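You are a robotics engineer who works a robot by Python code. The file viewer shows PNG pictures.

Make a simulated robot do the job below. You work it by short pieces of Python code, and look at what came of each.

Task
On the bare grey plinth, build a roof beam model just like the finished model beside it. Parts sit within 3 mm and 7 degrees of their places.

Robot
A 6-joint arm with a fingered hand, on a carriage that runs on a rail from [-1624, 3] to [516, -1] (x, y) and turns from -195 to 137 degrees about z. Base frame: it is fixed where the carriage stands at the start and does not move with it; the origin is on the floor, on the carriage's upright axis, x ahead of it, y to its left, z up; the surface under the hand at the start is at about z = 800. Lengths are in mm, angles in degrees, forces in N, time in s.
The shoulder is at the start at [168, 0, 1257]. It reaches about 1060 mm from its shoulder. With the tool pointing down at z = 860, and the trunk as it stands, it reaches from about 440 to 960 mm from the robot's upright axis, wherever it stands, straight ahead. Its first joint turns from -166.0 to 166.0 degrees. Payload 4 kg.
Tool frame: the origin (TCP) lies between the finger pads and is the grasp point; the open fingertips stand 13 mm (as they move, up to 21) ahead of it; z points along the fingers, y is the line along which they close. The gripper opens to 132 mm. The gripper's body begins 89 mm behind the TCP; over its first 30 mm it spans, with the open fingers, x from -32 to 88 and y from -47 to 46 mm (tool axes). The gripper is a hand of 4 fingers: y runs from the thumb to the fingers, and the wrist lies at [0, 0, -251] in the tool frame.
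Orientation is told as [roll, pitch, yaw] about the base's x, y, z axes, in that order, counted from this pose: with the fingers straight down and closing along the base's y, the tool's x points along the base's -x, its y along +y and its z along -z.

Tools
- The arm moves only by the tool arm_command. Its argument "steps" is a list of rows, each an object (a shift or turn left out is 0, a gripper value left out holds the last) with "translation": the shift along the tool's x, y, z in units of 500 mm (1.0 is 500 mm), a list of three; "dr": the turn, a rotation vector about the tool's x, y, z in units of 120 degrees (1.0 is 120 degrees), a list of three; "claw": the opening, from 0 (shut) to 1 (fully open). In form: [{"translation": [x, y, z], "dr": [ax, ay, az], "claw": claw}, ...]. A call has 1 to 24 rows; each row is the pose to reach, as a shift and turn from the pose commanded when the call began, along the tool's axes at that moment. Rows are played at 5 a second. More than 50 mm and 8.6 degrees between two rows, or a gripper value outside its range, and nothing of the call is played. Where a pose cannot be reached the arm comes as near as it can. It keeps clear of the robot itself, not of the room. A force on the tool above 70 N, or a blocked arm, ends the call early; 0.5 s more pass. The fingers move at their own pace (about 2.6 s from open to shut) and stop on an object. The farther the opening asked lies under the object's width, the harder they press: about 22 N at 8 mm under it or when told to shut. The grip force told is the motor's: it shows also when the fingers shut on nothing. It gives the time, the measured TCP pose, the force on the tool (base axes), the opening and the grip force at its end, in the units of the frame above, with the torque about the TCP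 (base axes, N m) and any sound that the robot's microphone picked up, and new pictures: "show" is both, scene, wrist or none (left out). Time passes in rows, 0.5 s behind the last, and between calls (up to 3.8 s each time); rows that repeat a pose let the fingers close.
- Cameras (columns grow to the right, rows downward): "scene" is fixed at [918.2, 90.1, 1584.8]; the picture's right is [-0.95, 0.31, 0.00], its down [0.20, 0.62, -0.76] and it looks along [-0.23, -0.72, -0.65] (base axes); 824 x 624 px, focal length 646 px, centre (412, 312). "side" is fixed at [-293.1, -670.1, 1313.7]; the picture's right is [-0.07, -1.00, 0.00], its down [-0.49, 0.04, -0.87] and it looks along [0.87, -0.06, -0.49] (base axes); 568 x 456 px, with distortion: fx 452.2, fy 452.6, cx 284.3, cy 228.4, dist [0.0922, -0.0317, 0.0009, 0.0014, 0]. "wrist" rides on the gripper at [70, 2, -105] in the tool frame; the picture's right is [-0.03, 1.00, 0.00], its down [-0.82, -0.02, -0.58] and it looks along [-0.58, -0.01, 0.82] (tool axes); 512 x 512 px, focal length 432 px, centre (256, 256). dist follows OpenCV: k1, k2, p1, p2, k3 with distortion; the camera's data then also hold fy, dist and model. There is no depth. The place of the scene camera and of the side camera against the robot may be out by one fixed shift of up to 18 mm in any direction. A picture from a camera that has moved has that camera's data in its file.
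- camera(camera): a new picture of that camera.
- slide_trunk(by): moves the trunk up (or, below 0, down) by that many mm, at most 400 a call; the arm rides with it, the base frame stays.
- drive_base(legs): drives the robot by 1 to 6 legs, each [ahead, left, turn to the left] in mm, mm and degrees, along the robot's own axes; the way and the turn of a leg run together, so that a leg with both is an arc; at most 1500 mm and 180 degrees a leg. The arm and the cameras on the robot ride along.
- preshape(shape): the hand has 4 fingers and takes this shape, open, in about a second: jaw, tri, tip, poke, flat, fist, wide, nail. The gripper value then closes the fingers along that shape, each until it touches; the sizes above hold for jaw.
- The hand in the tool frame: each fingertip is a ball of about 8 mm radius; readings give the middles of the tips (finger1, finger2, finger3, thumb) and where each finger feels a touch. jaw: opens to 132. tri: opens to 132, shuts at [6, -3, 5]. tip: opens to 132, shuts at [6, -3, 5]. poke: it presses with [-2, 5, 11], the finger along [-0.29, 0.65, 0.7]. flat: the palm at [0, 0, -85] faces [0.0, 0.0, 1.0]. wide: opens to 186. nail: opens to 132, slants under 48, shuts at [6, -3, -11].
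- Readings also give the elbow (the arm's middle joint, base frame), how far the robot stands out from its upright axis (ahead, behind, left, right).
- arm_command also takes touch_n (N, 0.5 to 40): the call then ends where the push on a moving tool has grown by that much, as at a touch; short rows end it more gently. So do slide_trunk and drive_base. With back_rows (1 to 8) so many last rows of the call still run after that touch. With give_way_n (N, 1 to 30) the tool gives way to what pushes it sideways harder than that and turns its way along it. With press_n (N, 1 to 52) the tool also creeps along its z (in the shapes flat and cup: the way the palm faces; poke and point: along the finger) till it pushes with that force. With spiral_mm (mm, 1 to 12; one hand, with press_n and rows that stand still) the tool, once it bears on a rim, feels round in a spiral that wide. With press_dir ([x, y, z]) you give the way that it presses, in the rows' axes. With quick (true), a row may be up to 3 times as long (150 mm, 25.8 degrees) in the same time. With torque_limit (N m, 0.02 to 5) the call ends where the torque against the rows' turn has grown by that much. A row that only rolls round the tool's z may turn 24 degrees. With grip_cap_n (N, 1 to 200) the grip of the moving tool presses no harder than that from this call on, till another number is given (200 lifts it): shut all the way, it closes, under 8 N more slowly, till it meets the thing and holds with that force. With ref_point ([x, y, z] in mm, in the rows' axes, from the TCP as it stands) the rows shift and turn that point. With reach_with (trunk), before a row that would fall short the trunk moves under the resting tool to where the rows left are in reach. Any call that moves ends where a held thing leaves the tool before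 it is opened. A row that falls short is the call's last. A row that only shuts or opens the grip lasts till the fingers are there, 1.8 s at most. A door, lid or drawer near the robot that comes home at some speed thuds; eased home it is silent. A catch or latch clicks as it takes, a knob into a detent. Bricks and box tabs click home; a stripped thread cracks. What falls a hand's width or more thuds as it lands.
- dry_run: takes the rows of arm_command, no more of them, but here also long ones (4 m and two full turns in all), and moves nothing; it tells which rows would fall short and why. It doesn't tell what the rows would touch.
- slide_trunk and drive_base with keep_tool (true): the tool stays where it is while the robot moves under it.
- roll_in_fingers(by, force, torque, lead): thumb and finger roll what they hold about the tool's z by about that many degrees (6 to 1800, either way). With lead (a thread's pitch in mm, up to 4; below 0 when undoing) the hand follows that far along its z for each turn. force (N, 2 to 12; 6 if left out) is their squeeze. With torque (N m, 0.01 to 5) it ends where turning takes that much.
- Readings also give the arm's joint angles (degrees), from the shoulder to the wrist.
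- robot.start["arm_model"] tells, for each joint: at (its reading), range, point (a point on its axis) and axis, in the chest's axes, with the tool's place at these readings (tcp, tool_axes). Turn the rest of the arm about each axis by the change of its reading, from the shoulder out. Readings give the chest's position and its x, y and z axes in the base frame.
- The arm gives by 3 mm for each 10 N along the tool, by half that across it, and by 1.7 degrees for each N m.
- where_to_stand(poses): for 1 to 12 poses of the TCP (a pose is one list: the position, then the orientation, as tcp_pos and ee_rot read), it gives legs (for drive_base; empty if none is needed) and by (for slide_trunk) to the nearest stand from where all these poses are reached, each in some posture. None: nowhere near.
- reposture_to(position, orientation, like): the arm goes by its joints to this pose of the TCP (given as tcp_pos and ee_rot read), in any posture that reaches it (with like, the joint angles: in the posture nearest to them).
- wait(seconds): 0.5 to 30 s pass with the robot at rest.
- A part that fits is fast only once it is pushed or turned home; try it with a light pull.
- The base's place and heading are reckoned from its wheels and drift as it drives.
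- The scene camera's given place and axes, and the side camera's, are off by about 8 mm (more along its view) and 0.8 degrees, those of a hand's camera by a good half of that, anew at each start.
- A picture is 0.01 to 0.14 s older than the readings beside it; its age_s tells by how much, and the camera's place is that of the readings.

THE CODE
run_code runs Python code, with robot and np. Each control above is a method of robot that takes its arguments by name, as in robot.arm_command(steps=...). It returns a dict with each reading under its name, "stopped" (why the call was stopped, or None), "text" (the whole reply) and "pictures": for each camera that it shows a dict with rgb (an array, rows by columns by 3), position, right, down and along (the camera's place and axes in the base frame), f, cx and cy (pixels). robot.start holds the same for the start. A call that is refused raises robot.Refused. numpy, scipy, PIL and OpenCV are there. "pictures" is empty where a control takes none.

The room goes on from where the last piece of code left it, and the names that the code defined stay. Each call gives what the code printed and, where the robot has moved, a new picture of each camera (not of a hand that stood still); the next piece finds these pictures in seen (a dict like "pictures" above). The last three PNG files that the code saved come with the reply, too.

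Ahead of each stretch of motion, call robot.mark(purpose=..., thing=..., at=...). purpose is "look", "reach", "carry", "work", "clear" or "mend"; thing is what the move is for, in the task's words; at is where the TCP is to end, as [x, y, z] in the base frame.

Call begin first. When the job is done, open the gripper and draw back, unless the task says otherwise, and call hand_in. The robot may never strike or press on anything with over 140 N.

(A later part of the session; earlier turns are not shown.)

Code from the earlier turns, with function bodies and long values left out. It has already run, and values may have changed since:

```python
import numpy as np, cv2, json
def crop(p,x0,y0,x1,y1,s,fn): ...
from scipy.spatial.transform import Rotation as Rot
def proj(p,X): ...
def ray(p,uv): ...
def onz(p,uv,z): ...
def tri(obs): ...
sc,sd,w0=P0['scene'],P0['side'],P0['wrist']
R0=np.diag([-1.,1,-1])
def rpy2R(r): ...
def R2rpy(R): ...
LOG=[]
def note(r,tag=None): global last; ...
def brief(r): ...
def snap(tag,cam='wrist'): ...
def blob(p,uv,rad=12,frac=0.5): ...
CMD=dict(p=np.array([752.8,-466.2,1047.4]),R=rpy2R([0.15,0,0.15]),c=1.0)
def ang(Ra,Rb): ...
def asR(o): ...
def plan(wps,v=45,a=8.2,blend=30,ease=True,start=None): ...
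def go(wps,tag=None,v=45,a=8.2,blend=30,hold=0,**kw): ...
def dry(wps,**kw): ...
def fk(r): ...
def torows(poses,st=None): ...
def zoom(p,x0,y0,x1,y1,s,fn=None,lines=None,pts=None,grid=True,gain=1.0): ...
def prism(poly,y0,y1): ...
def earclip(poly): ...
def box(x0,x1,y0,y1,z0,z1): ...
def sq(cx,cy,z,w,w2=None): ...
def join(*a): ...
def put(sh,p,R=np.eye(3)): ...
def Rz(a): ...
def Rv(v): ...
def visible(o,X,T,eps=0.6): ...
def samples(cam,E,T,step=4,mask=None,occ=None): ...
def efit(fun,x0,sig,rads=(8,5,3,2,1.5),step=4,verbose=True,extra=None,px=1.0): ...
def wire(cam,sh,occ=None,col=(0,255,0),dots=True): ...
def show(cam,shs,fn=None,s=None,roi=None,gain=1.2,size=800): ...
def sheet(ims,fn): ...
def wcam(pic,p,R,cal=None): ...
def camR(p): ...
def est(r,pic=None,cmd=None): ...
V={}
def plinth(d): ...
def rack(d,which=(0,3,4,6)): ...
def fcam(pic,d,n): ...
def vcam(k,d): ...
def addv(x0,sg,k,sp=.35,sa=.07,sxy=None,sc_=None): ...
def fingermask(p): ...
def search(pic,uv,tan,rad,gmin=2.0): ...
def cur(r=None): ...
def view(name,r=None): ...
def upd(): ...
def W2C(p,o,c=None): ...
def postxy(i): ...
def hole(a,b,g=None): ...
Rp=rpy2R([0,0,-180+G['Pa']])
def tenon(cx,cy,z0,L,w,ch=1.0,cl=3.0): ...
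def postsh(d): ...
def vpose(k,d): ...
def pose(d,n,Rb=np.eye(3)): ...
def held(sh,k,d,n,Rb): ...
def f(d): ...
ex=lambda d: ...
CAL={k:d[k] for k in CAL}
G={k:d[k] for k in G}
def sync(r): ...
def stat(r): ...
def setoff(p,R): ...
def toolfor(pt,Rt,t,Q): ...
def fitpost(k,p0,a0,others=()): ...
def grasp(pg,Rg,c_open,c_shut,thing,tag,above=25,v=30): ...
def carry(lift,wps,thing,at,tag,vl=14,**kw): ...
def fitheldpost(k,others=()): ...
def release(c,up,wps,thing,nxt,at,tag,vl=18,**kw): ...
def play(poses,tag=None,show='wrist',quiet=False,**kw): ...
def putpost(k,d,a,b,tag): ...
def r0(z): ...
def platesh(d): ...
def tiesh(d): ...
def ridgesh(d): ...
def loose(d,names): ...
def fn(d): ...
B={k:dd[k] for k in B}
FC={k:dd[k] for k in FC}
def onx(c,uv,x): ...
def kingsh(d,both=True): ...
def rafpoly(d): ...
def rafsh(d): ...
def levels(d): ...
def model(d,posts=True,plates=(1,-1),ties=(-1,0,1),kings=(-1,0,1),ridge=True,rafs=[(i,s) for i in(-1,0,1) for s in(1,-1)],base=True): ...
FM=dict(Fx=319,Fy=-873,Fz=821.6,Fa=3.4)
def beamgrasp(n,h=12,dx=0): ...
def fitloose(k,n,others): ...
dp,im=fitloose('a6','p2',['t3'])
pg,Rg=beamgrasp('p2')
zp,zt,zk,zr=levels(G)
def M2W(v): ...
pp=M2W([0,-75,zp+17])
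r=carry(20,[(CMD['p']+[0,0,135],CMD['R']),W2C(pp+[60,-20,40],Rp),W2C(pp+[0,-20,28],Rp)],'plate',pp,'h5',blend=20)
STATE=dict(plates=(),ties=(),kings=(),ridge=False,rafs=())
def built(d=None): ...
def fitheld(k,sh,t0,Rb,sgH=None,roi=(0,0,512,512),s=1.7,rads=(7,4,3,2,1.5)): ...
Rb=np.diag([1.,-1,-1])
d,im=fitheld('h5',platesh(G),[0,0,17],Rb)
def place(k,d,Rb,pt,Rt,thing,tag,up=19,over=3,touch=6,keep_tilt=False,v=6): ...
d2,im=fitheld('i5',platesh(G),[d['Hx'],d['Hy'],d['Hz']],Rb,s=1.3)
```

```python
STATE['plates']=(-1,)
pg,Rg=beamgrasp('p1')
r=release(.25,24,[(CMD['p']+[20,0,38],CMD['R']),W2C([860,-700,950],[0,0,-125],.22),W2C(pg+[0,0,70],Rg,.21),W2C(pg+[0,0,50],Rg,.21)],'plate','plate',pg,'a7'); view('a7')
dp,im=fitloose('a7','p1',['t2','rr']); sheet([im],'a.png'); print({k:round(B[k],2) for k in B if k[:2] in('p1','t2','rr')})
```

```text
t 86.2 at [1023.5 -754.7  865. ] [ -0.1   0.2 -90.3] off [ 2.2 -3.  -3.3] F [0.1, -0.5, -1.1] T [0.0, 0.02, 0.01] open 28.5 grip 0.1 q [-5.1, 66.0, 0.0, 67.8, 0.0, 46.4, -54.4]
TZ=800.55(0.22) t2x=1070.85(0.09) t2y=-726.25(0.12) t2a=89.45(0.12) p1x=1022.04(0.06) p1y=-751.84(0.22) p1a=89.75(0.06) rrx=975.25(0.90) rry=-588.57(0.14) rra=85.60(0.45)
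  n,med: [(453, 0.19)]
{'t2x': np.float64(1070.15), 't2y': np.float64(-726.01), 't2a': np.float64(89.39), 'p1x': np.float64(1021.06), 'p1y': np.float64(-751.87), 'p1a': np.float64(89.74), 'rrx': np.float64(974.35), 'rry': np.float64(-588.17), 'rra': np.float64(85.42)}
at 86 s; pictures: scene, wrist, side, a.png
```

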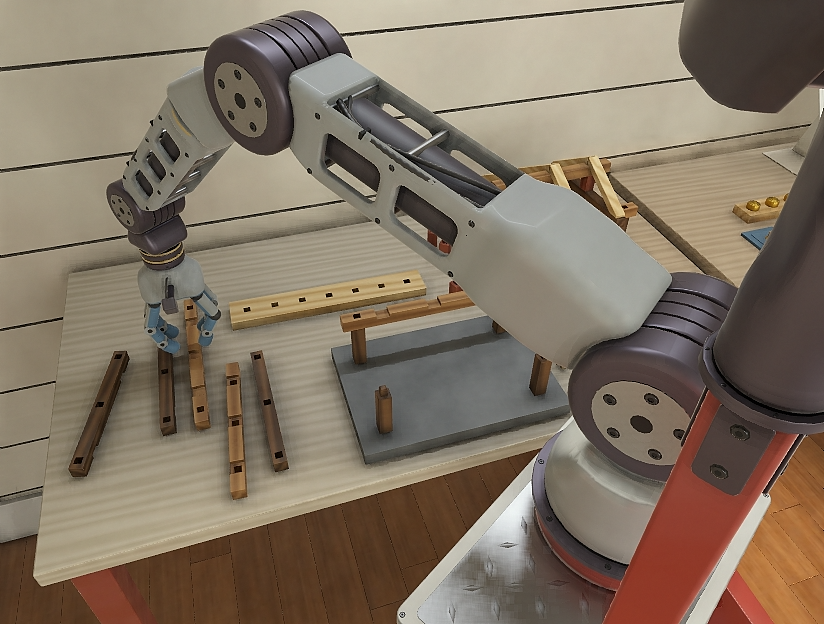

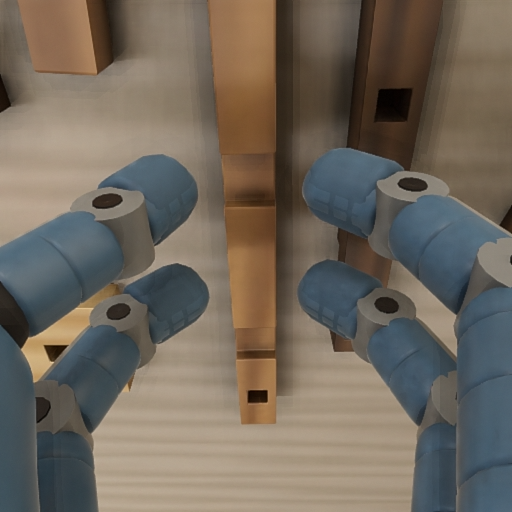

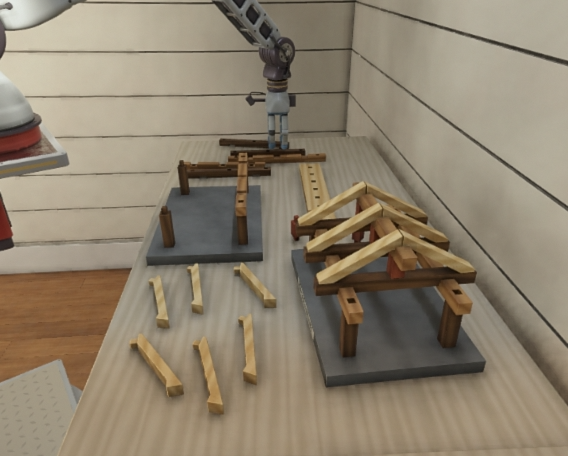

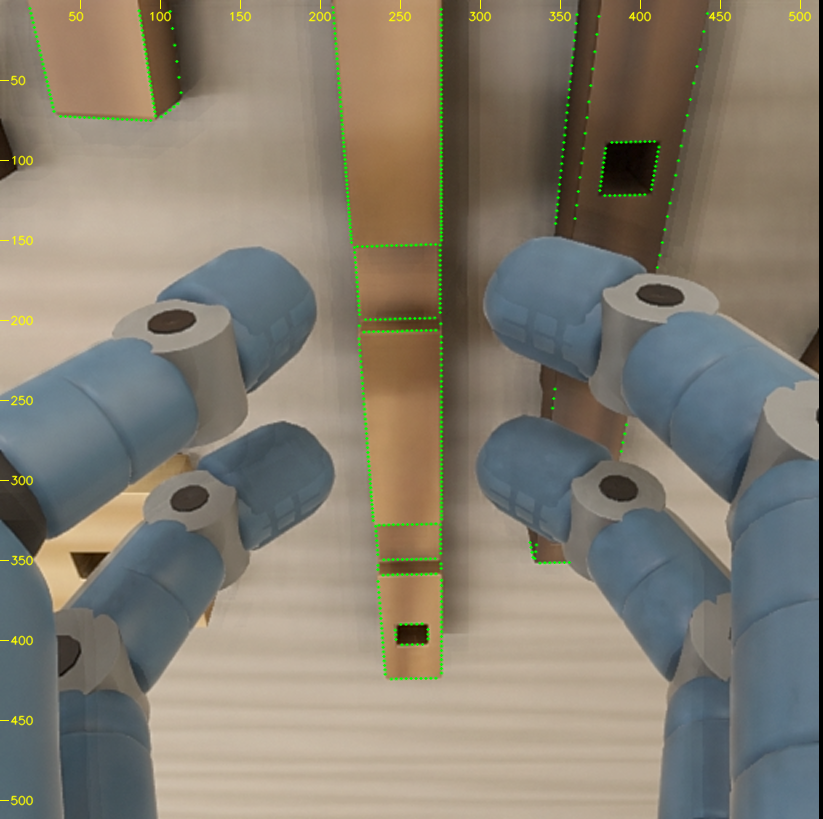

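```python
for l in LOG:
    if 'cmd' in l and 'wrist' in l['pics']:
        p,R=est(l['r'],l['pics']['wrist']); c=l['cmd']
        print(l['tag'],c['p'].round(0),(p-c['p']).round(1),np.degrees(Rot.from_matrix(R@c['R'].T).as_rotvec()).round(2),'| tcp',(l['r']['tcp_pos']-p).round(1),'fk',(fk(l['r'])[0]-p).round(1),np.degrees(Rot.from_matrix(fk(l['r'])[1]@R.T).as_rotvec()).round(2))
```

```text
a1 [ 700. -600. 1020.] [0.1 0.6 0.6] [-0.12 -0.08 -0.01] | tcp [0.5 0.1 0.4] fk [-0.3 -0.  -0.3] [-0.07 -0.01  0.07]
a2 [ 614. -839.  945.] [ 0.6 -0.4 -0.5] [ 0.21 -0.2  -0.11] | tcp [ 0.4 -0.5 -0.6] fk [-0.2 -0.1 -0.5] [-0.02  0.04  0.01]
g1 [ 606. -831.  886.] [ 1.  -0.2 -0.1] [-0.15 -0.29 -0.15] | tcp [-0.1 -0.8  0. ] fk [-0.3  0.3 -0.2] [-0.04  0.05  0.01]
h1 [ 497. -520.  919.] [1.1 0.8 0.8] [-0.17 -0.14 -0.12] | tcp [ 0.2 -0.3  0.1] fk [-0.4 -0.  -0. ] [-0.04  0.01 -0.03]
i1 [ 498. -502.  887.] [1.  0.7 0.9] [-0.18 -0.14 -0.13] | tcp [ 1.   0.  -0.6] fk [-0.7  0.2  0.1] [0.   0.02 0.01]
a3 [ 756. -837.  930.] [1.5 0.4 2. ] [0.12 0.14 0.08] | tcp [ 0.2 -0.4 -0.3] fk [0.6 0.3 0.1] [-0.05  0.02 -0.01]
g2 [ 755. -837.  883.] [0.9 0.9 0.8] [ 0.08 -0.22  0.12] | tcp [ 0.2 -0.5 -0.2] fk [ 0.1  0.3 -0.1] [ 0.01  0.02 -0.07]
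h2 [ 494. -669.  917.] [ 0.5 -0.8  1.7] [ 0.19 -0.13 -0.03] | tcp [-0.2 -0.6 -0.7] fk [1.  0.1 0.2] [-0.04  0.01  0.01]
i2 [ 495. -650.  886.] [ 0.4 -0.4  1.6] [ 0.2  -0.13 -0.02] | tcp [0.  0.5 0.2] fk [0.6 0.1 0.4] [-0.02 -0.01  0.05]
a4 [ 805. -838.  929.] [ 0.9 -0.5 -1.9] [ 0.33  0.14 -0.01] | tcp [ 0.7  0.1 -0.8] fk [ 0.3 -0.3  0.5] [-0.02  0.07 -0.  ]
g3 [ 806. -837.  887.] [0.2 0.7 0. ] [ 0.18 -0.08  0.03] | tcp [ 0.2 -0.5 -0. ] fk [ 0.6 -0.3  0.2] [-0.    0.04  0.05]
h3 [ 747. -522.  921.] [ 1.1 -0.2 -1.2] [ 0.19  0.11 -0.2 ] | tcp [-0.4  0.4  0.1] fk [ 1.2 -0.2  0.4] [-0.07  0.03  0.02]
i3 [ 746. -502.  891.] [ 1.1 -1.9 -1.2] [ 0.2   0.1  -0.17] | tcp [ 0.4  0.2 -0.3] fk [ 0.9 -0.   0.5] [-0.06 -0.01 -0.01]
a5 [ 905. -841.  932.] [ 0.4  0.  -1.3] [ 0.28  0.17 -0.31] | tcp [ 0.   0.6 -0.6] fk [ 0.6 -0.1  0.3] [ 0.   -0.03  0.03]
g4 [ 906. -841.  887.] [-0.7  0.5 -1.1] [ 0.36  0.19 -0.34] | tcp [-0.3 -0.1  0.3] fk [ 0.8  0.4 -0.1] [0.01 0.02 0.07]
h4 [ 745. -673.  920.] [-0.5 -0.5 -0.6] [ 0.1   0.12 -0.16] | tcp [-0.  -0.6  0. ] fk [ 0.4 -0.1 -0.3] [-0.02  0.04 -0.03]
i4 [ 745. -651.  889.] [-0.3 -1.2 -0.8] [ 0.12  0.04 -0.18] | tcp [-1.3 -0.2 -0. ] fk [1.2 0.1 0.5] [-0.03  0.08  0.1 ]
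a6 [ 870. -622.  873.] [-0.5 -0.3 -0.6] [-0.08 -0.02 -0.26] | tcp [-0.6 -0.2  0.7] fk [ 0.1  0.7 -0.4] [ 0.03 -0.03 -0.01]
g5 [ 870. -623.  818.] [ 0.7 -1.2  0.3] [-0.2  -0.11 -0.32] | tcp [-0.6  0.5 -0. ] fk [0.6 0.3 0. ] [-0.03 -0.06  0.06]
h5 [ 639. -672.  942.] [-0.3 -0.3 -0.6] [ 0.15  0.14 -0.02] | tcp [-0.4  0.4 -0.4] fk [ 0.7 -0.2 -0.1] [-0.04  0.02  0.06]
i5 [ 638. -652.  918.] [ 0.9 -0.2 -0.8] [ 0.23  0.1  -0.12] | tcp [-0.   0.2 -0.3] fk [ 0.5 -0.4 -0.1] [-0.07  0.02  0.01]
a7 [1021. -752.  868.] [ 2.2 -3.  -3.3] [ 0.37  0.27 -0.06] | tcp [-0.4 -0.5  0.4] fk [0.  0.7 0.1] [-0.05 -0.01  0.01]
at 86 s; pictures: none, as the robot has not moved
```

```python
for k in ('p1x','p1y','p1a','t2x','t2y','t2a'): B[k]=dp[k]
upd(); pg,Rg=beamgrasp('p1',13); pg[0]-=.5
r=grasp(pg,Rg,.205,.04,'plate','g6'); assert all(r['touch'])
pp=M2W([0,75,zp+18])
wps=[(CMD['p']+[-10,5,110],CMD['R']),W2C([900,-680,960],[0,0,-115]),W2C(pp+[80,-50,42],Rp),W2C(pp+[0,-22,27],Rp)]
dry(wps+[W2C(pp+[0,0,22],Rp),W2C(pp,Rp)])
r=carry(24,wps,'plate',pp,'h6',blend=30); view('h6')
d,im=fitheld('h6',platesh(G),[0,0,19],Rb); sheet([im],'a.png')
```

```text
t 88.4 at [1019.7 -750.2  819. ] [  0.3  -0.5 -90.4] off [ 0.3 -1.4 -2.8] F [0.9, -0.3, -0.3] T [0.0, 0.0, -0.03] open 16.8 grip 21.8 q [-5.1, 69.7, 0.0, 68.0, -0.1, 41.7, -54.2]
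    {'touch': [[17.8, 10.6, 3.9], [-17.8, 10.3, 4.1], [-17.6, -10.5, 4.0], [17.6, -8.8, 3.6]]}
every row is in reach
fingertips at the last pose, as now bent (base frame): [[657.0, -516.0, 912.0], [621.0, -514.0, 912.0], [621.0, -485.0, 912.0], [658.0, -486.0, 911.0]]
t 92.6 at [ 638.7 -521.1  944.5] [  0.4   0.1 179.5] off [ 0.2 -0.1 -0.1] F [-0.1, 0.6, -0.7] T [0.02, -0.08, -0.04] open 16.2 grip 21.9 q [26.7, 29.4, 0.0, 142.0, 0.8, 8.2, 3.2]
    {'touch': [[18.2, 10.6, 4.4], [-17.9, 9.3, 3.8], [-18.0, -9.9, 4.6], [19.5, -9.3, 3.9]]}
Hx=-1.01(0.31) Hy=0.59(0.23) Hz=18.19(0.36) Ha=-0.60(0.75) Hb=0.59(0.13) Hc=0.73(0.04)
  n,med: [(317, 0.19)]
  view corr [ 0.24  0.16 -0.12] [np.float64(-0.0), np.float64(-0.0), np.float64(-0.01)]
at 93 s; pictures: scene, wrist, side, a.png
```

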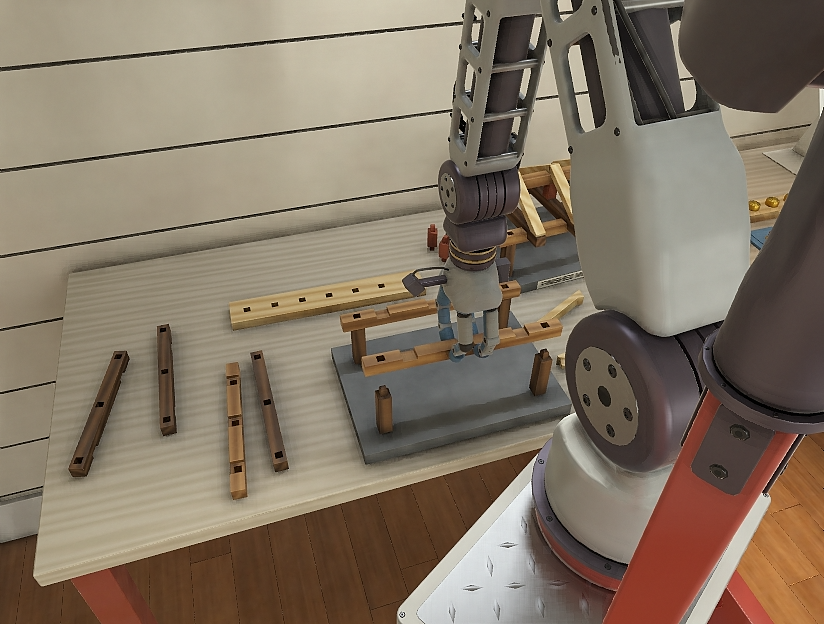

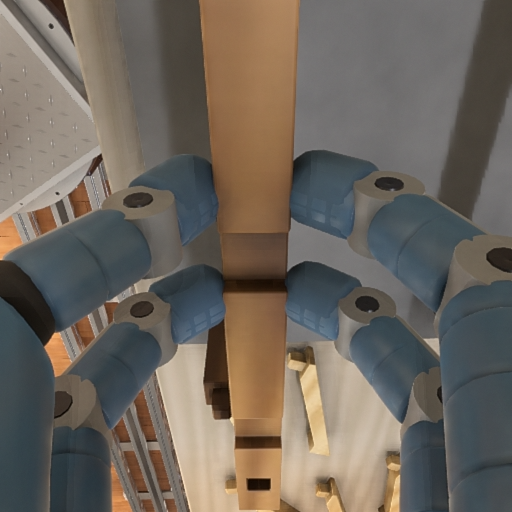

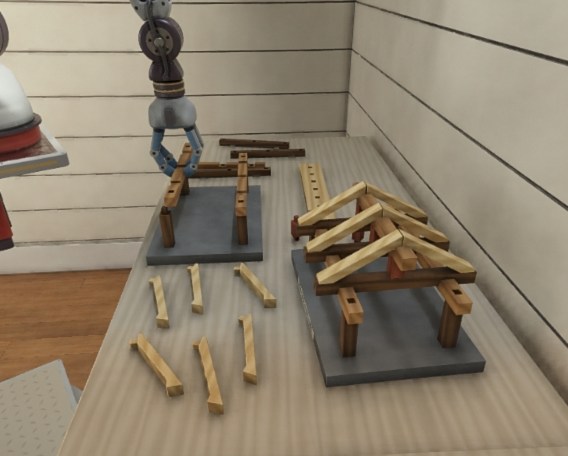

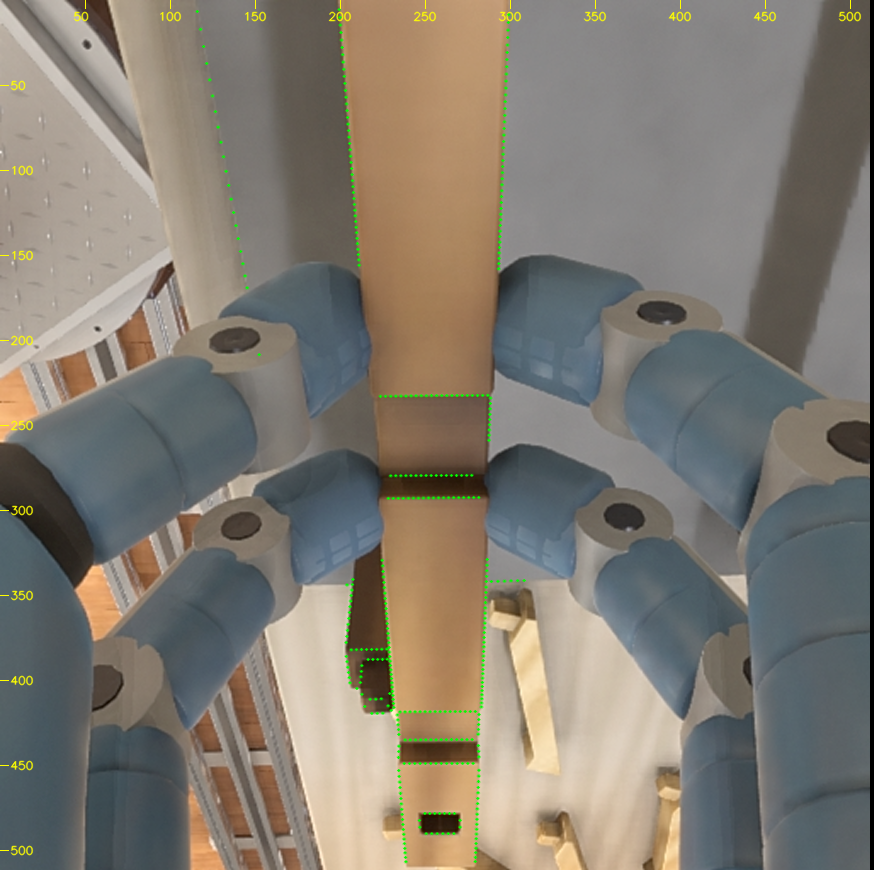

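```python
d['Ha']=0
e=place('h6',d,Rb,M2W([0,75,zp+1.3]),Rz(G['Pa']),'plate','i6',keep_tilt=True,over=3.5)
def check(k,sh,d,Rb,pt,s=1.3):
    view(k); d2,im=fitheld(k,sh,[d['Hx'],d['Hy'],d['Hz']],Rb,s=s); p,R=vpose(k,d2); t,Q=pose(d2,'H',Rb)
    print('part vs place',p+R@t-pt,Rot.from_matrix(R@Q).as_euler('xyz',degrees=True)); return d2,im
d2,im=check('i6',platesh(G),d,Rb,M2W([0,75,zp]))
sheet([zoom(robot.camera(camera='scene')['pictures']['scene'],330,280,590,440,3.5)],'a.png')
```

```text
target [ 641.57 -501.28  915.76] [  0.4    0.11 179.95]
STOPPED: touch in row 10 of 10
t 95.2 at [ 641.3 -501.4  915.6] [  0.4   0.  179.6] off [ 0.2 -0.1 -0.2] F [0.1, 0.2, -0.6] T [-0.01, 0.05, 0.04] open 16.8 grip 22.0 q [25.8, 33.8, 0.0, 144.6, -0.4, 1.2, 5.2]
    {'touch': [[18.5, 10.3, 3.3], [-18.1, 11.3, 4.4], [-18.7, -9.3, 4.6], [19.7, -8.7, 4.3]], 'stopped in row 10': "the force on the tool changed by as much as was asked; the commanded pose now lies on the row's line, as far along as the tool got"}
end err [-0.27 -0.13 -0.2 ]
Hx=-1.20(0.31) Hy=0.64(0.22) Hz=18.22(0.36) Ha=-0.40(0.73) Hb=0.10(0.13) Hc=0.51(0.04)
  n,med: [(300, 0.17)]
  view corr [ 0.09 -0.02 -0.05] [np.float64(0.01), np.float64(-0.0), np.float64(-0.01)]
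part vs place [-0.4  -0.19  1.02] [-0.79 -0.12 -0.94]
at 95 s; pictures: scene, wrist, side, a.png
```

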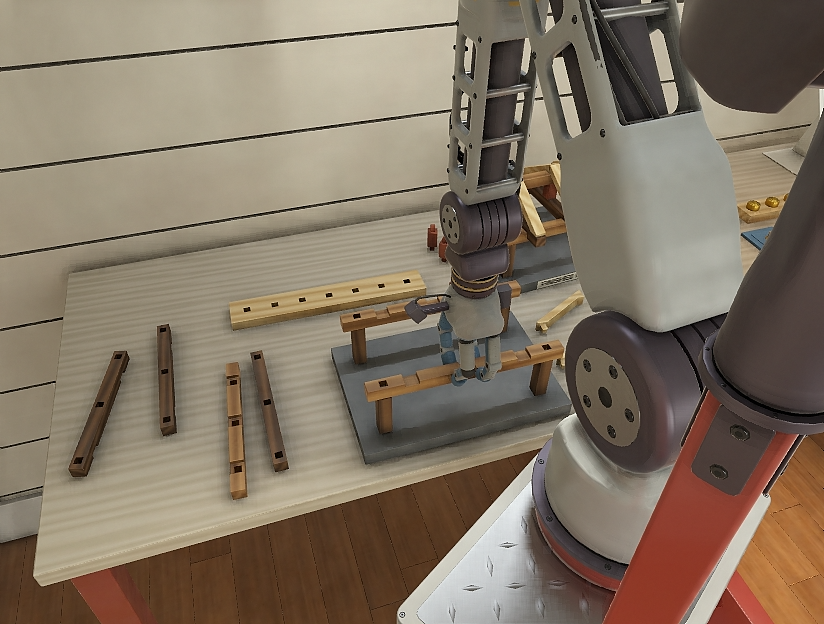

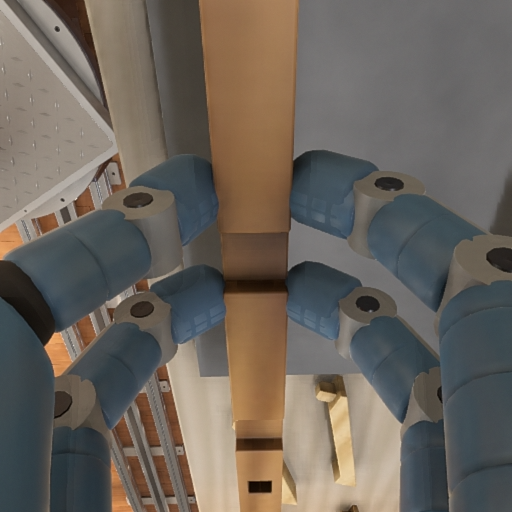

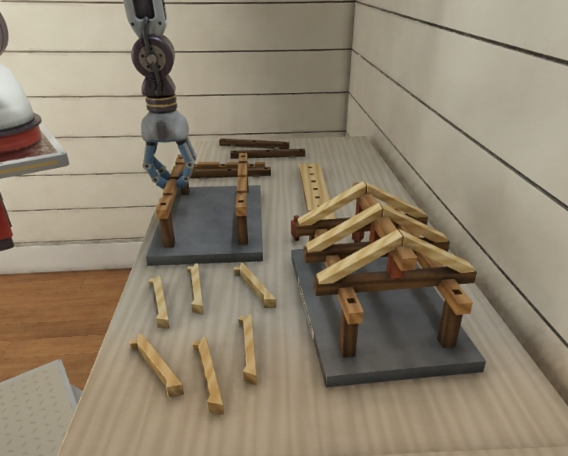

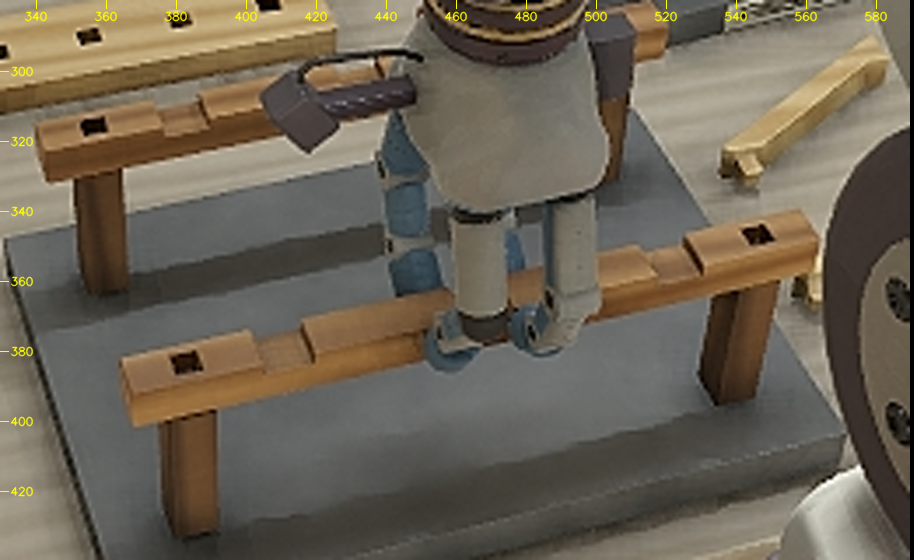

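```python
STATE['plates']=(-1,1)
def levels(d):
    zp=d['ph']+1.2; zt=zp+20-12; zk=zt+d.get('th',19.8); zr=zk+d['kh']+d.get('kg',.6); return zp,zt,zk,zr
# rafter corners on the upper side face, from the side picture (toe, apex)
rp={'A':((158.8,275.5),(168,319)),'B':((196.5,263.3),(202.5,305.5)),'C':((242,262.7),(276,298.7)),'D':((140.5,333.3),(181.7,384)),'E':((204.7,336.7),(222,404)),'F':((250.3,313.3),(256,375))}
x0={**G,**FM,**FC,**CAL}; sg=dict(Fx=3,Fy=3,Fa=1); sg.update({k:(8 if k[1] in 'xyz' else .5) for k in FC if k[0]=='D'})
def fn(d):
    sh=put(model(d,rafs=(),ridge=False,kings=()),[d['Fx'],d['Fy'],d['Fz']],d['Fa']); oc=put(model(d),[d['Fx'],d['Fy'],d['Fz']],d['Fa'])[1]
    return [(fcam(sc,d,'S'),sh,oc),(fcam(sd,d,'D'),join(sh,plinth(d)),oc)]
dd=efit(fn,x0,sg,rads=(4,3,2,1.5),step=5); FC={k:dd[k] for k in FC}; FM={k:dd[k] for k in FM}; cS,cD=fcam(sc,FC,'S'),fcam(sd,FC,'D')
for k,(a,b) in rp.items():
    a,b=onz(cD,a,819),onz(cD,b,819); print(k,a,b,np.linalg.norm(a-b),np.degrees(np.arctan2(*(b-a)[1::-1])))
c0=wcam(*V['w0'])
for nm,uv in dict(apex=(171.7,140),plumb=(198.7,146),seat=(196.3,160),heel=(233.7,249),toe_b=(230,268),toe_t=(225,268),ten1=(232.5,254),ten2=(231,263),ten3=(244.5,264)).items(): print(nm,onz(c0,uv,819 if nm[:3]!='ten' else 815))
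_=zoom(w0,100,120,260,310,6,'a.png')
```

```text
Fx=319.00(0.26) Fy=-872.05(0.33) Fa=3.35(0.11) Dx=-2.10(1.05) Dy=-8.98(1.60) Dz=-4.84(1.62) Da=0.36(0.12) Db=-0.19(0.12) Dc=-0.17(0.09)
  n,med: [(323, 0.17), (481, 0.22)]
A [ 411.74 -496.19  819.  ] [ 287.9  -531.27  819.  ] 128.71341950426765 -164.18164419466004
B [ 446.26 -561.69  819.  ] [ 317.03 -583.87  819.  ] 131.11300818431187 -170.25919533781658
C [ 440.66 -649.32  819.  ] [ 324.49 -708.5   819.  ] 130.373713625273 -153.0029134207116
D [ 258.37 -494.05  819.  ] [ 152.71 -569.98  819.  ] 130.11813432124748 -144.29957128932196
E [ 241.46 -593.6   819.  ] [ 115.33 -626.06  819.  ] 130.23697323456696 -165.5651222994505
F [ 289.98 -664.02  819.  ] [ 159.3  -670.85  819.  ] 130.85677201121413 -177.00751384974728
apex [ 287.72 -530.34  819.  ]
plumb [ 293.18 -509.8   819.  ]
seat [ 304.76 -512.92  819.  ]
heel [ 392.05 -487.78  819.  ]
toe_b [ 413.7 -492.5  819. ]
toe_t [ 413.55 -497.23  819.  ]
ten1 [ 400.4  -489.51  815.  ]
ten2 [ 410.78 -491.54  815.  ]
ten3 [ 412.36 -478.76  815.  ]
at 95 s; pictures: a.png
```

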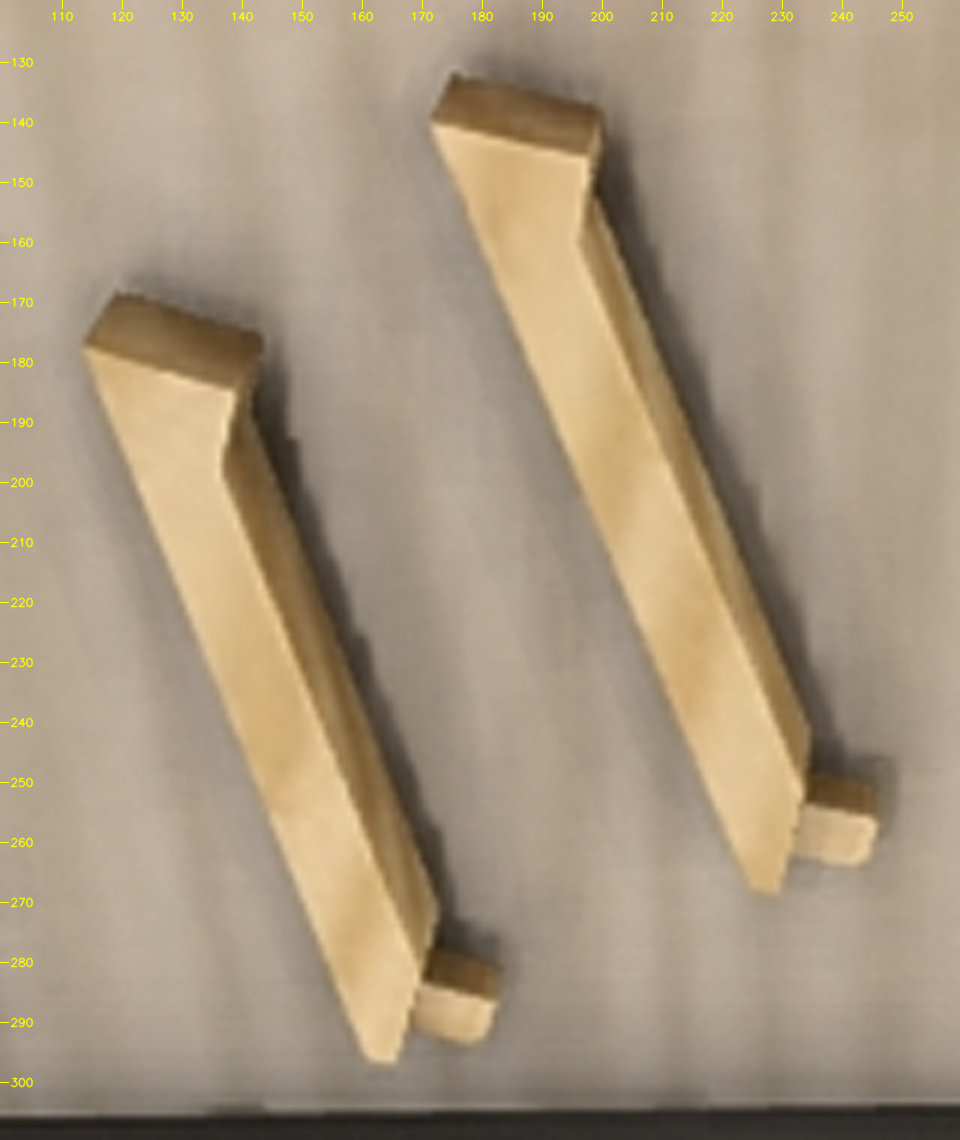

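```python
def rafpoly(d): return [(-d['f0'],0),(d['f1'],0),(d['rl']-d['se'],d['sh']),(d['rl'],d['sh']),(d['rl'],d['ap']),(-d['f2'],d['z0'])]
G.update(f0=11,f1=10,rl=103.5,se=12,sh=46,ap=67,f2=12,z0=4.3,rw=19,rtl=12)
def Rlie(a): 
    c,s=np.cos(np.radians(a)),np.sin(np.radians(a)); return np.array([[c,0,-s],[s,0,c],[0,-1,0]])
RF={}
for k,(a,b) in rp.items():
    a,b=onz(cD,a,819),onz(cD,b,819); psi=np.degrees(np.arctan2(*(b-a)[1::-1]))-28.5; o=b-Rlie(psi)@[103.5,0,67]
    RF.update({k+'_x':o[0],k+'_y':o[1],k+'_a':psi})
def lying(d,names='ABCDEF'):
    sh=rafsh(d); return join(*[put(sh,[d[k+'_x'],d[k+'_y'],d['TZ']+d['rw']/2],Rlie(d[k+'_a'])) for k in names])
x0={**G,**RF,**FC,**CAL,**FM}; sg={k:(3 if k[-1]!='a' else 2) for k in RF}; sg.update({k:2 for k in 'f0 f1 rl se sh ap f2 z0 rw rtl'.split()}); sg.update(kh=2)
ks=['w0','h1','h2','h6']
for k in ks: addv(x0,sg,k,**(dict(sxy=2,sc_=.2) if k in('w0',) else {}))
occs={k:(held(postsh(G),k,dict(Hx=18,Hy=0,Hz=67,Ha=0,Hb=0,Hc=0),'H',R0)[1] if k in('h1','h2') else held(platesh(G),k,d,'H',Rb)[1] if k=='h6' else np.zeros((0,3,3))) for k in ks}
pl=plinth(G); fixed=put(model(G,rafs=(),ridge=False,kings=()),[FM['Fx'],FM['Fy'],FM['Fz']],FM['Fa'])
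def fn(d):
    sh=lying(d); fm=put(model(d,base=False,posts=False,plates=(),ties=()),[d['Fx'],d['Fy'],d['Fz']],d['Fa'])
    return [(cS,join(sh,fm),fixed[1]),(cD,join(sh,fm),fixed[1])]+[(vcam(k,d),join(sh,pl),occs[k]) for k in ks]
dd=efit(fn,x0,sg,rads=(5,3,2,1.5),step=5)
_=show(vcam('w0',dd),lying(dd),'a.png',size=900); _=show(cD,fn(dd)[1][1],'b.png',size=1300)
```

```text
kh=33.81(0.33) f0=9.90(0.41) f1=9.70(0.29) rl=102.91(0.26) sh=48.32(0.31) z0=4.70(0.30) rw=18.98(0.14) rtl=12.96(0.20) se=11.82(0.47) ap=69.67(0.27) f2=10.11(0.44) A_x=404.81(0.36) A_y=-490.44(0.24) A_a=-195.11(0.21) B_x=438.61(0.26) B_y=-555.24(0.18) B_a=-201.23(0.19) C_x=431.73(0.26) C_y=-644.89(0.23) C_a=-183.77(0.20) D_x=248.68(0.32) D_y=-491.54(0.24) D_a=-174.90(0.21) E_x=233.56(0.30) E_y=-587.37(0.20) E_a=-196.06(0.20) F_x=282.69(0.31) F_y=-655.92(0.21) F_a=-207.45(0.21)
  n,med: [(460, 0.17), (516, 0.21), (609, 0.14), (299, 0.17), (298, 0.2), (175, 0.18)]
at 95 s; pictures: a.png, b.png
```

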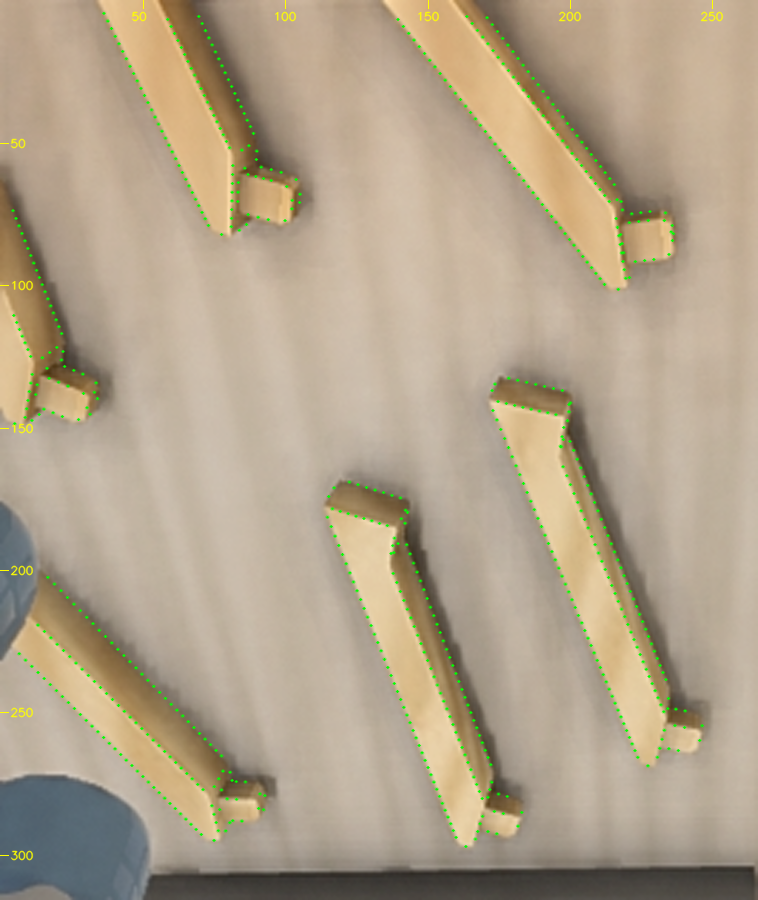

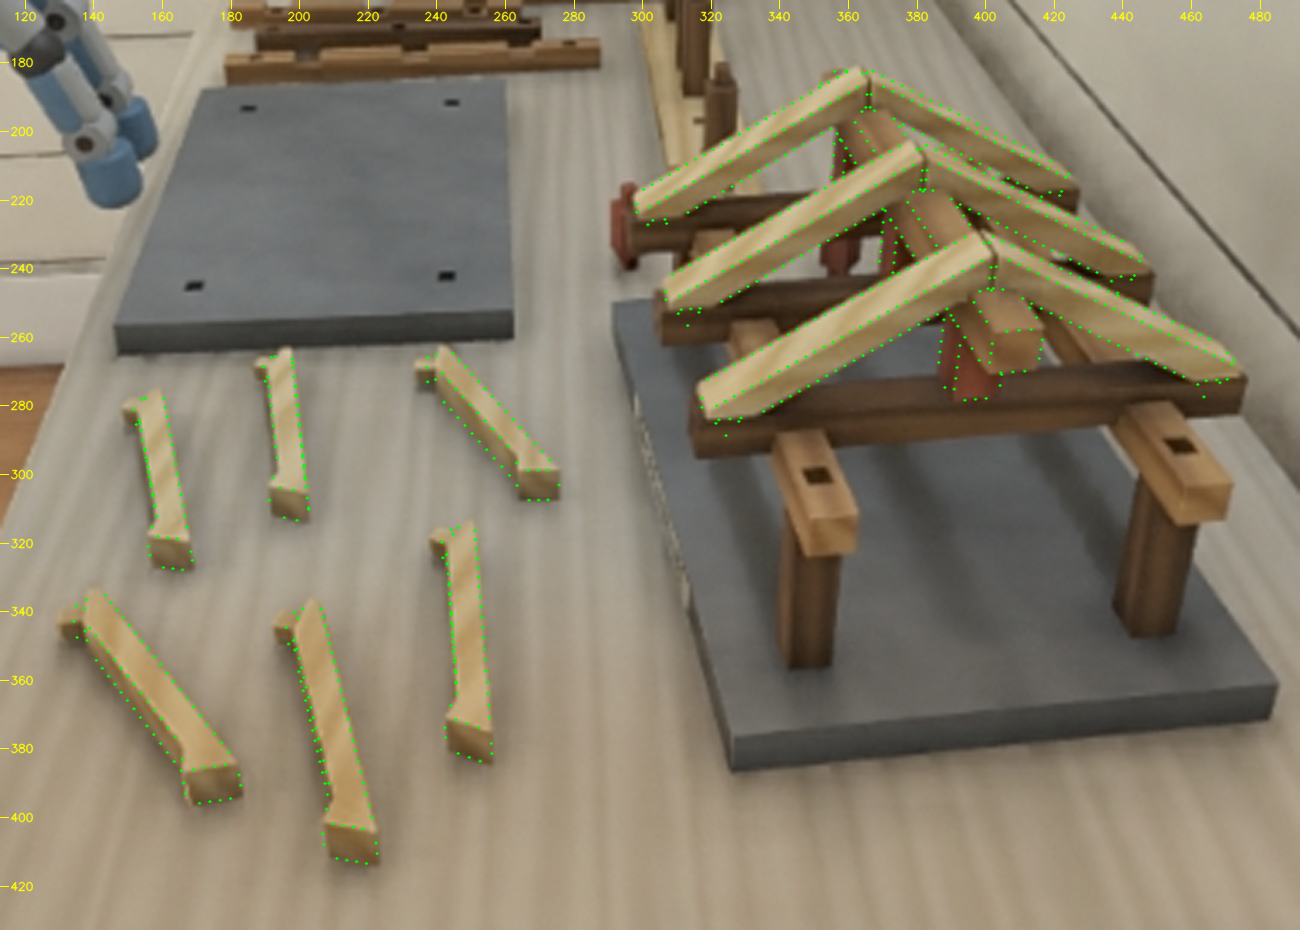

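```python
G.update({k:dd[k] for k in 'f0 f1 rl se sh ap f2 z0 rw rtl kh'.split()}); RF={k:dd[k] for k in RF}
zp,zt,zk,zr=levels(G)
pg,Rg=beamgrasp('t3',13)
r=release(.25,24,[(CMD['p']+[20,-5,38],CMD['R']),W2C([830,-570,950],[0,0,-115],.22),W2C(pg+[0,0,90],Rg,.21),W2C(pg+[0,0,50],Rg,.21)],'plate','tie beam',pg,'a8'); view('a8')
dp,im=fitloose('a8','t3',['rr']); sheet([im],'a.png')
```

```text
t 100.3 at [ 923.4 -611.5  868.7] [ -0.2   0.1 -90.1] off [ 1.4 -2.2 -0. ] F [0.4, 0.0, -0.8] T [-0.04, 0.02, 0.01] open 27.7 grip 0.0 q [-5.2, 50.0, 0.0, 108.0, -0.3, 22.1, -54.2]
TZ=800.12(0.25) t3x=923.19(0.11) t3y=-608.74(0.19) t3a=90.20(0.12) rrx=975.19(0.09) rry=-587.56(0.11) rra=85.47(0.08)
  n,med: [(360, 0.28)]
at 100 s; pictures: scene, wrist, side, a.png
```

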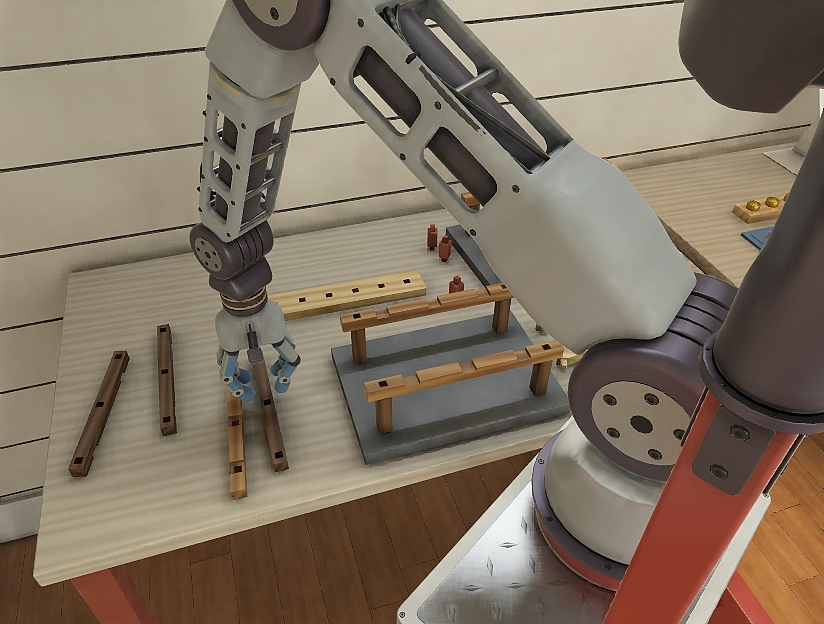

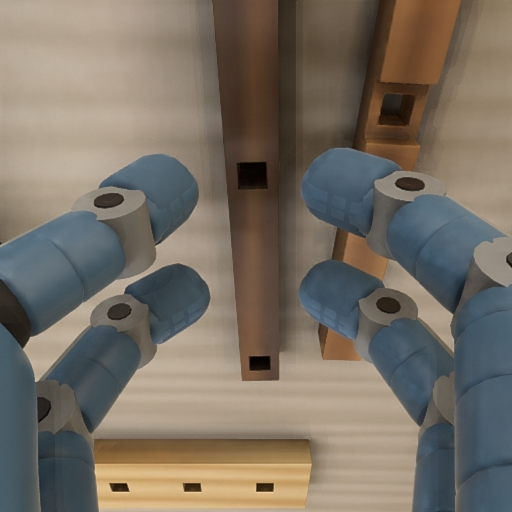

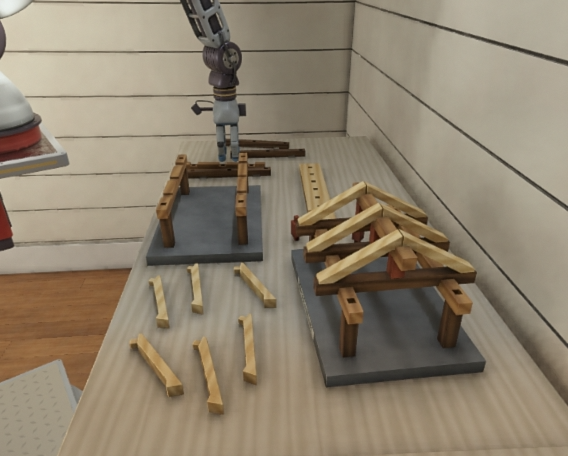

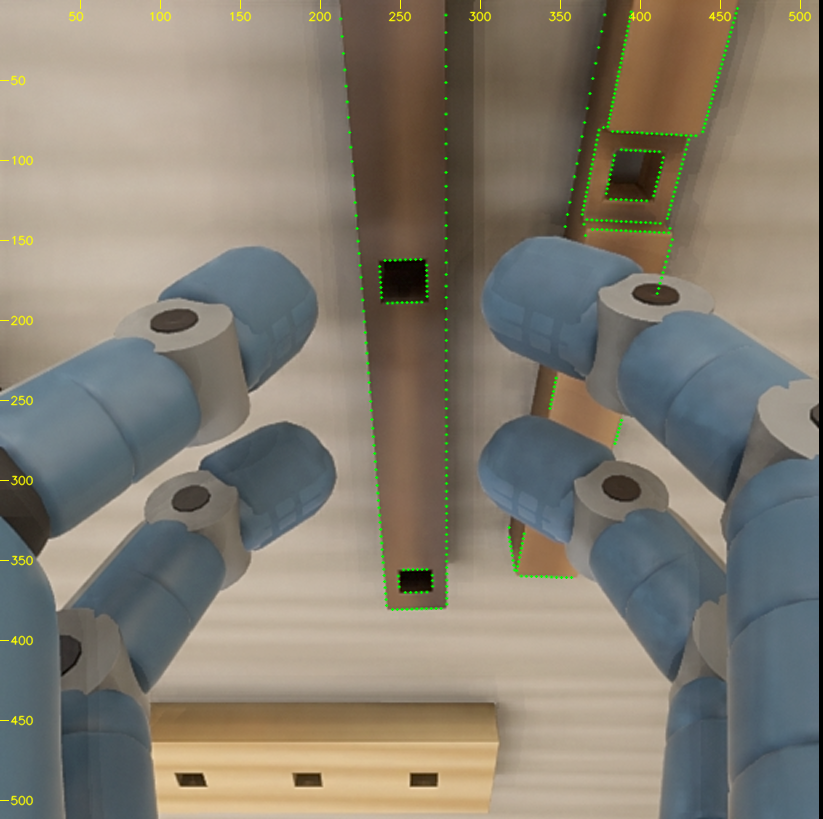

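```python
for k in ('t3x','t3y','t3a','rrx','rry','rra'): B[k]=dp[k]
upd(); pg,Rg=beamgrasp('t3',13); pg[0]-=.7
r=grasp(pg,Rg,.205,.04,'tie beam','g7'); assert all(r['touch'])
Rt=rpy2R([0,0,-90+G['Pa']]); pp=M2W([-85,0,zt+18])
r=carry(24,[(CMD['p']+[-30,5,135],CMD['R']),W2C(pp+[130,28,42],Rt),W2C(pp+[27,28,34],Rt)],'tie beam',pp,'h7',blend=50); view('h7')
PO={'-1':np.zeros(3),'1':np.zeros(3)}   # offsets of the plates: x, y, angle
def plates_(d): 
    ps=platesh(G); return join(*[put(ps,M2W([d['u%dx'%j],b*75+d['u%dy'%j],zp]),G['Pa']+d['u%da'%j]) for j,b in((0,-1),(1,1))])
def fittie(k,others=()):
    x0={**CAL,'Hx':0,'Hy':0,'Hz':18.5,'Ha':0,'Hb':0,'Hc':0.7}; sg=dict(Hx=2,Hy=2,Hz=1.,Ha=1,Hb=1,Hc=2); addv(x0,sg,k,sp=.6,sxy=.6,sa=.1)
    for j in(0,1): x0.update({'u%d%s'%(j,a):0 for a in 'xya'}); sg.update({'u%dx'%j:1,'u%dy'%j:.7,'u%da'%j:.15})
    bs=join(put(model(G,**{**STATE,'plates':(),'ties':()}),[G['Px'],G['Py'],G['Pz']],G['Pa']),*others); sh=tiesh(G)
    fn=lambda d:[(vcam(k,d),join(bs,plates_(d),held(sh,k,d,'H',Rb)))]
    d=efit(fn,x0,sg,rads=(7,4,3,2,1.5)); print('  view corr',vpose(k,d)[0]-V[k][1])
    return d,show(vcam(k,d),fn(d)[0][1],roi=(0,0,512,512),s=2,gain=1.3)
d,im=fittie('h7'); sheet([im],'a.png')
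```

```text
t 102.4 at [ 921.7 -608.6  817. ] [ -0.1   0.  -90.1] off [ 0.6 -2.1 -1.5] F [0.7, 0.5, -0.8] T [0.01, 0.0, 0.0] open 14.6 grip 22.3 q [-5.3, 56.1, 0.0, 106.5, -0.3, 17.5, -54.1]
    {'touch': [[18.3, 10.8, 5.3], [-17.7, 11.4, 4.6], [-17.7, -8.2, 3.4], [18.7, -8.9, 5.1]]}
t 105.4 at [ 579.4 -545.5  955.4] [  0.3  -0.  -90.7] off [-0.8  0.1 -1.8] F [0.1, 1.3, -1.4] T [-0.02, -0.02, -0.02] open 14.6 grip 22.1 q [36.4, 28.9, 0.0, 137.7, 1.5, 13.3, -96.9]
    {'touch': [[18.4, 11.6, 5.1], [-17.8, 11.0, 4.9], [-17.9, -9.2, 3.7], [19.6, -9.0, 5.0]]}
Hx=-1.10(0.54) Hy=0.67(0.31) Hz=18.15(0.64) Ha=0.15(0.93) Hb=1.14(0.21) Hc=0.09(0.10) u0x=-0.02(0.31) u0y=-0.28(0.30) u0a=0.04(0.13) u1x=-0.62(0.23) u1y=-0.30(0.18) u1a=-0.11(0.08)
  n,med: [(617, 0.25)]
  view corr [-0.04  0.18  0.59]
at 105 s; pictures: scene, wrist, side, a.png
```

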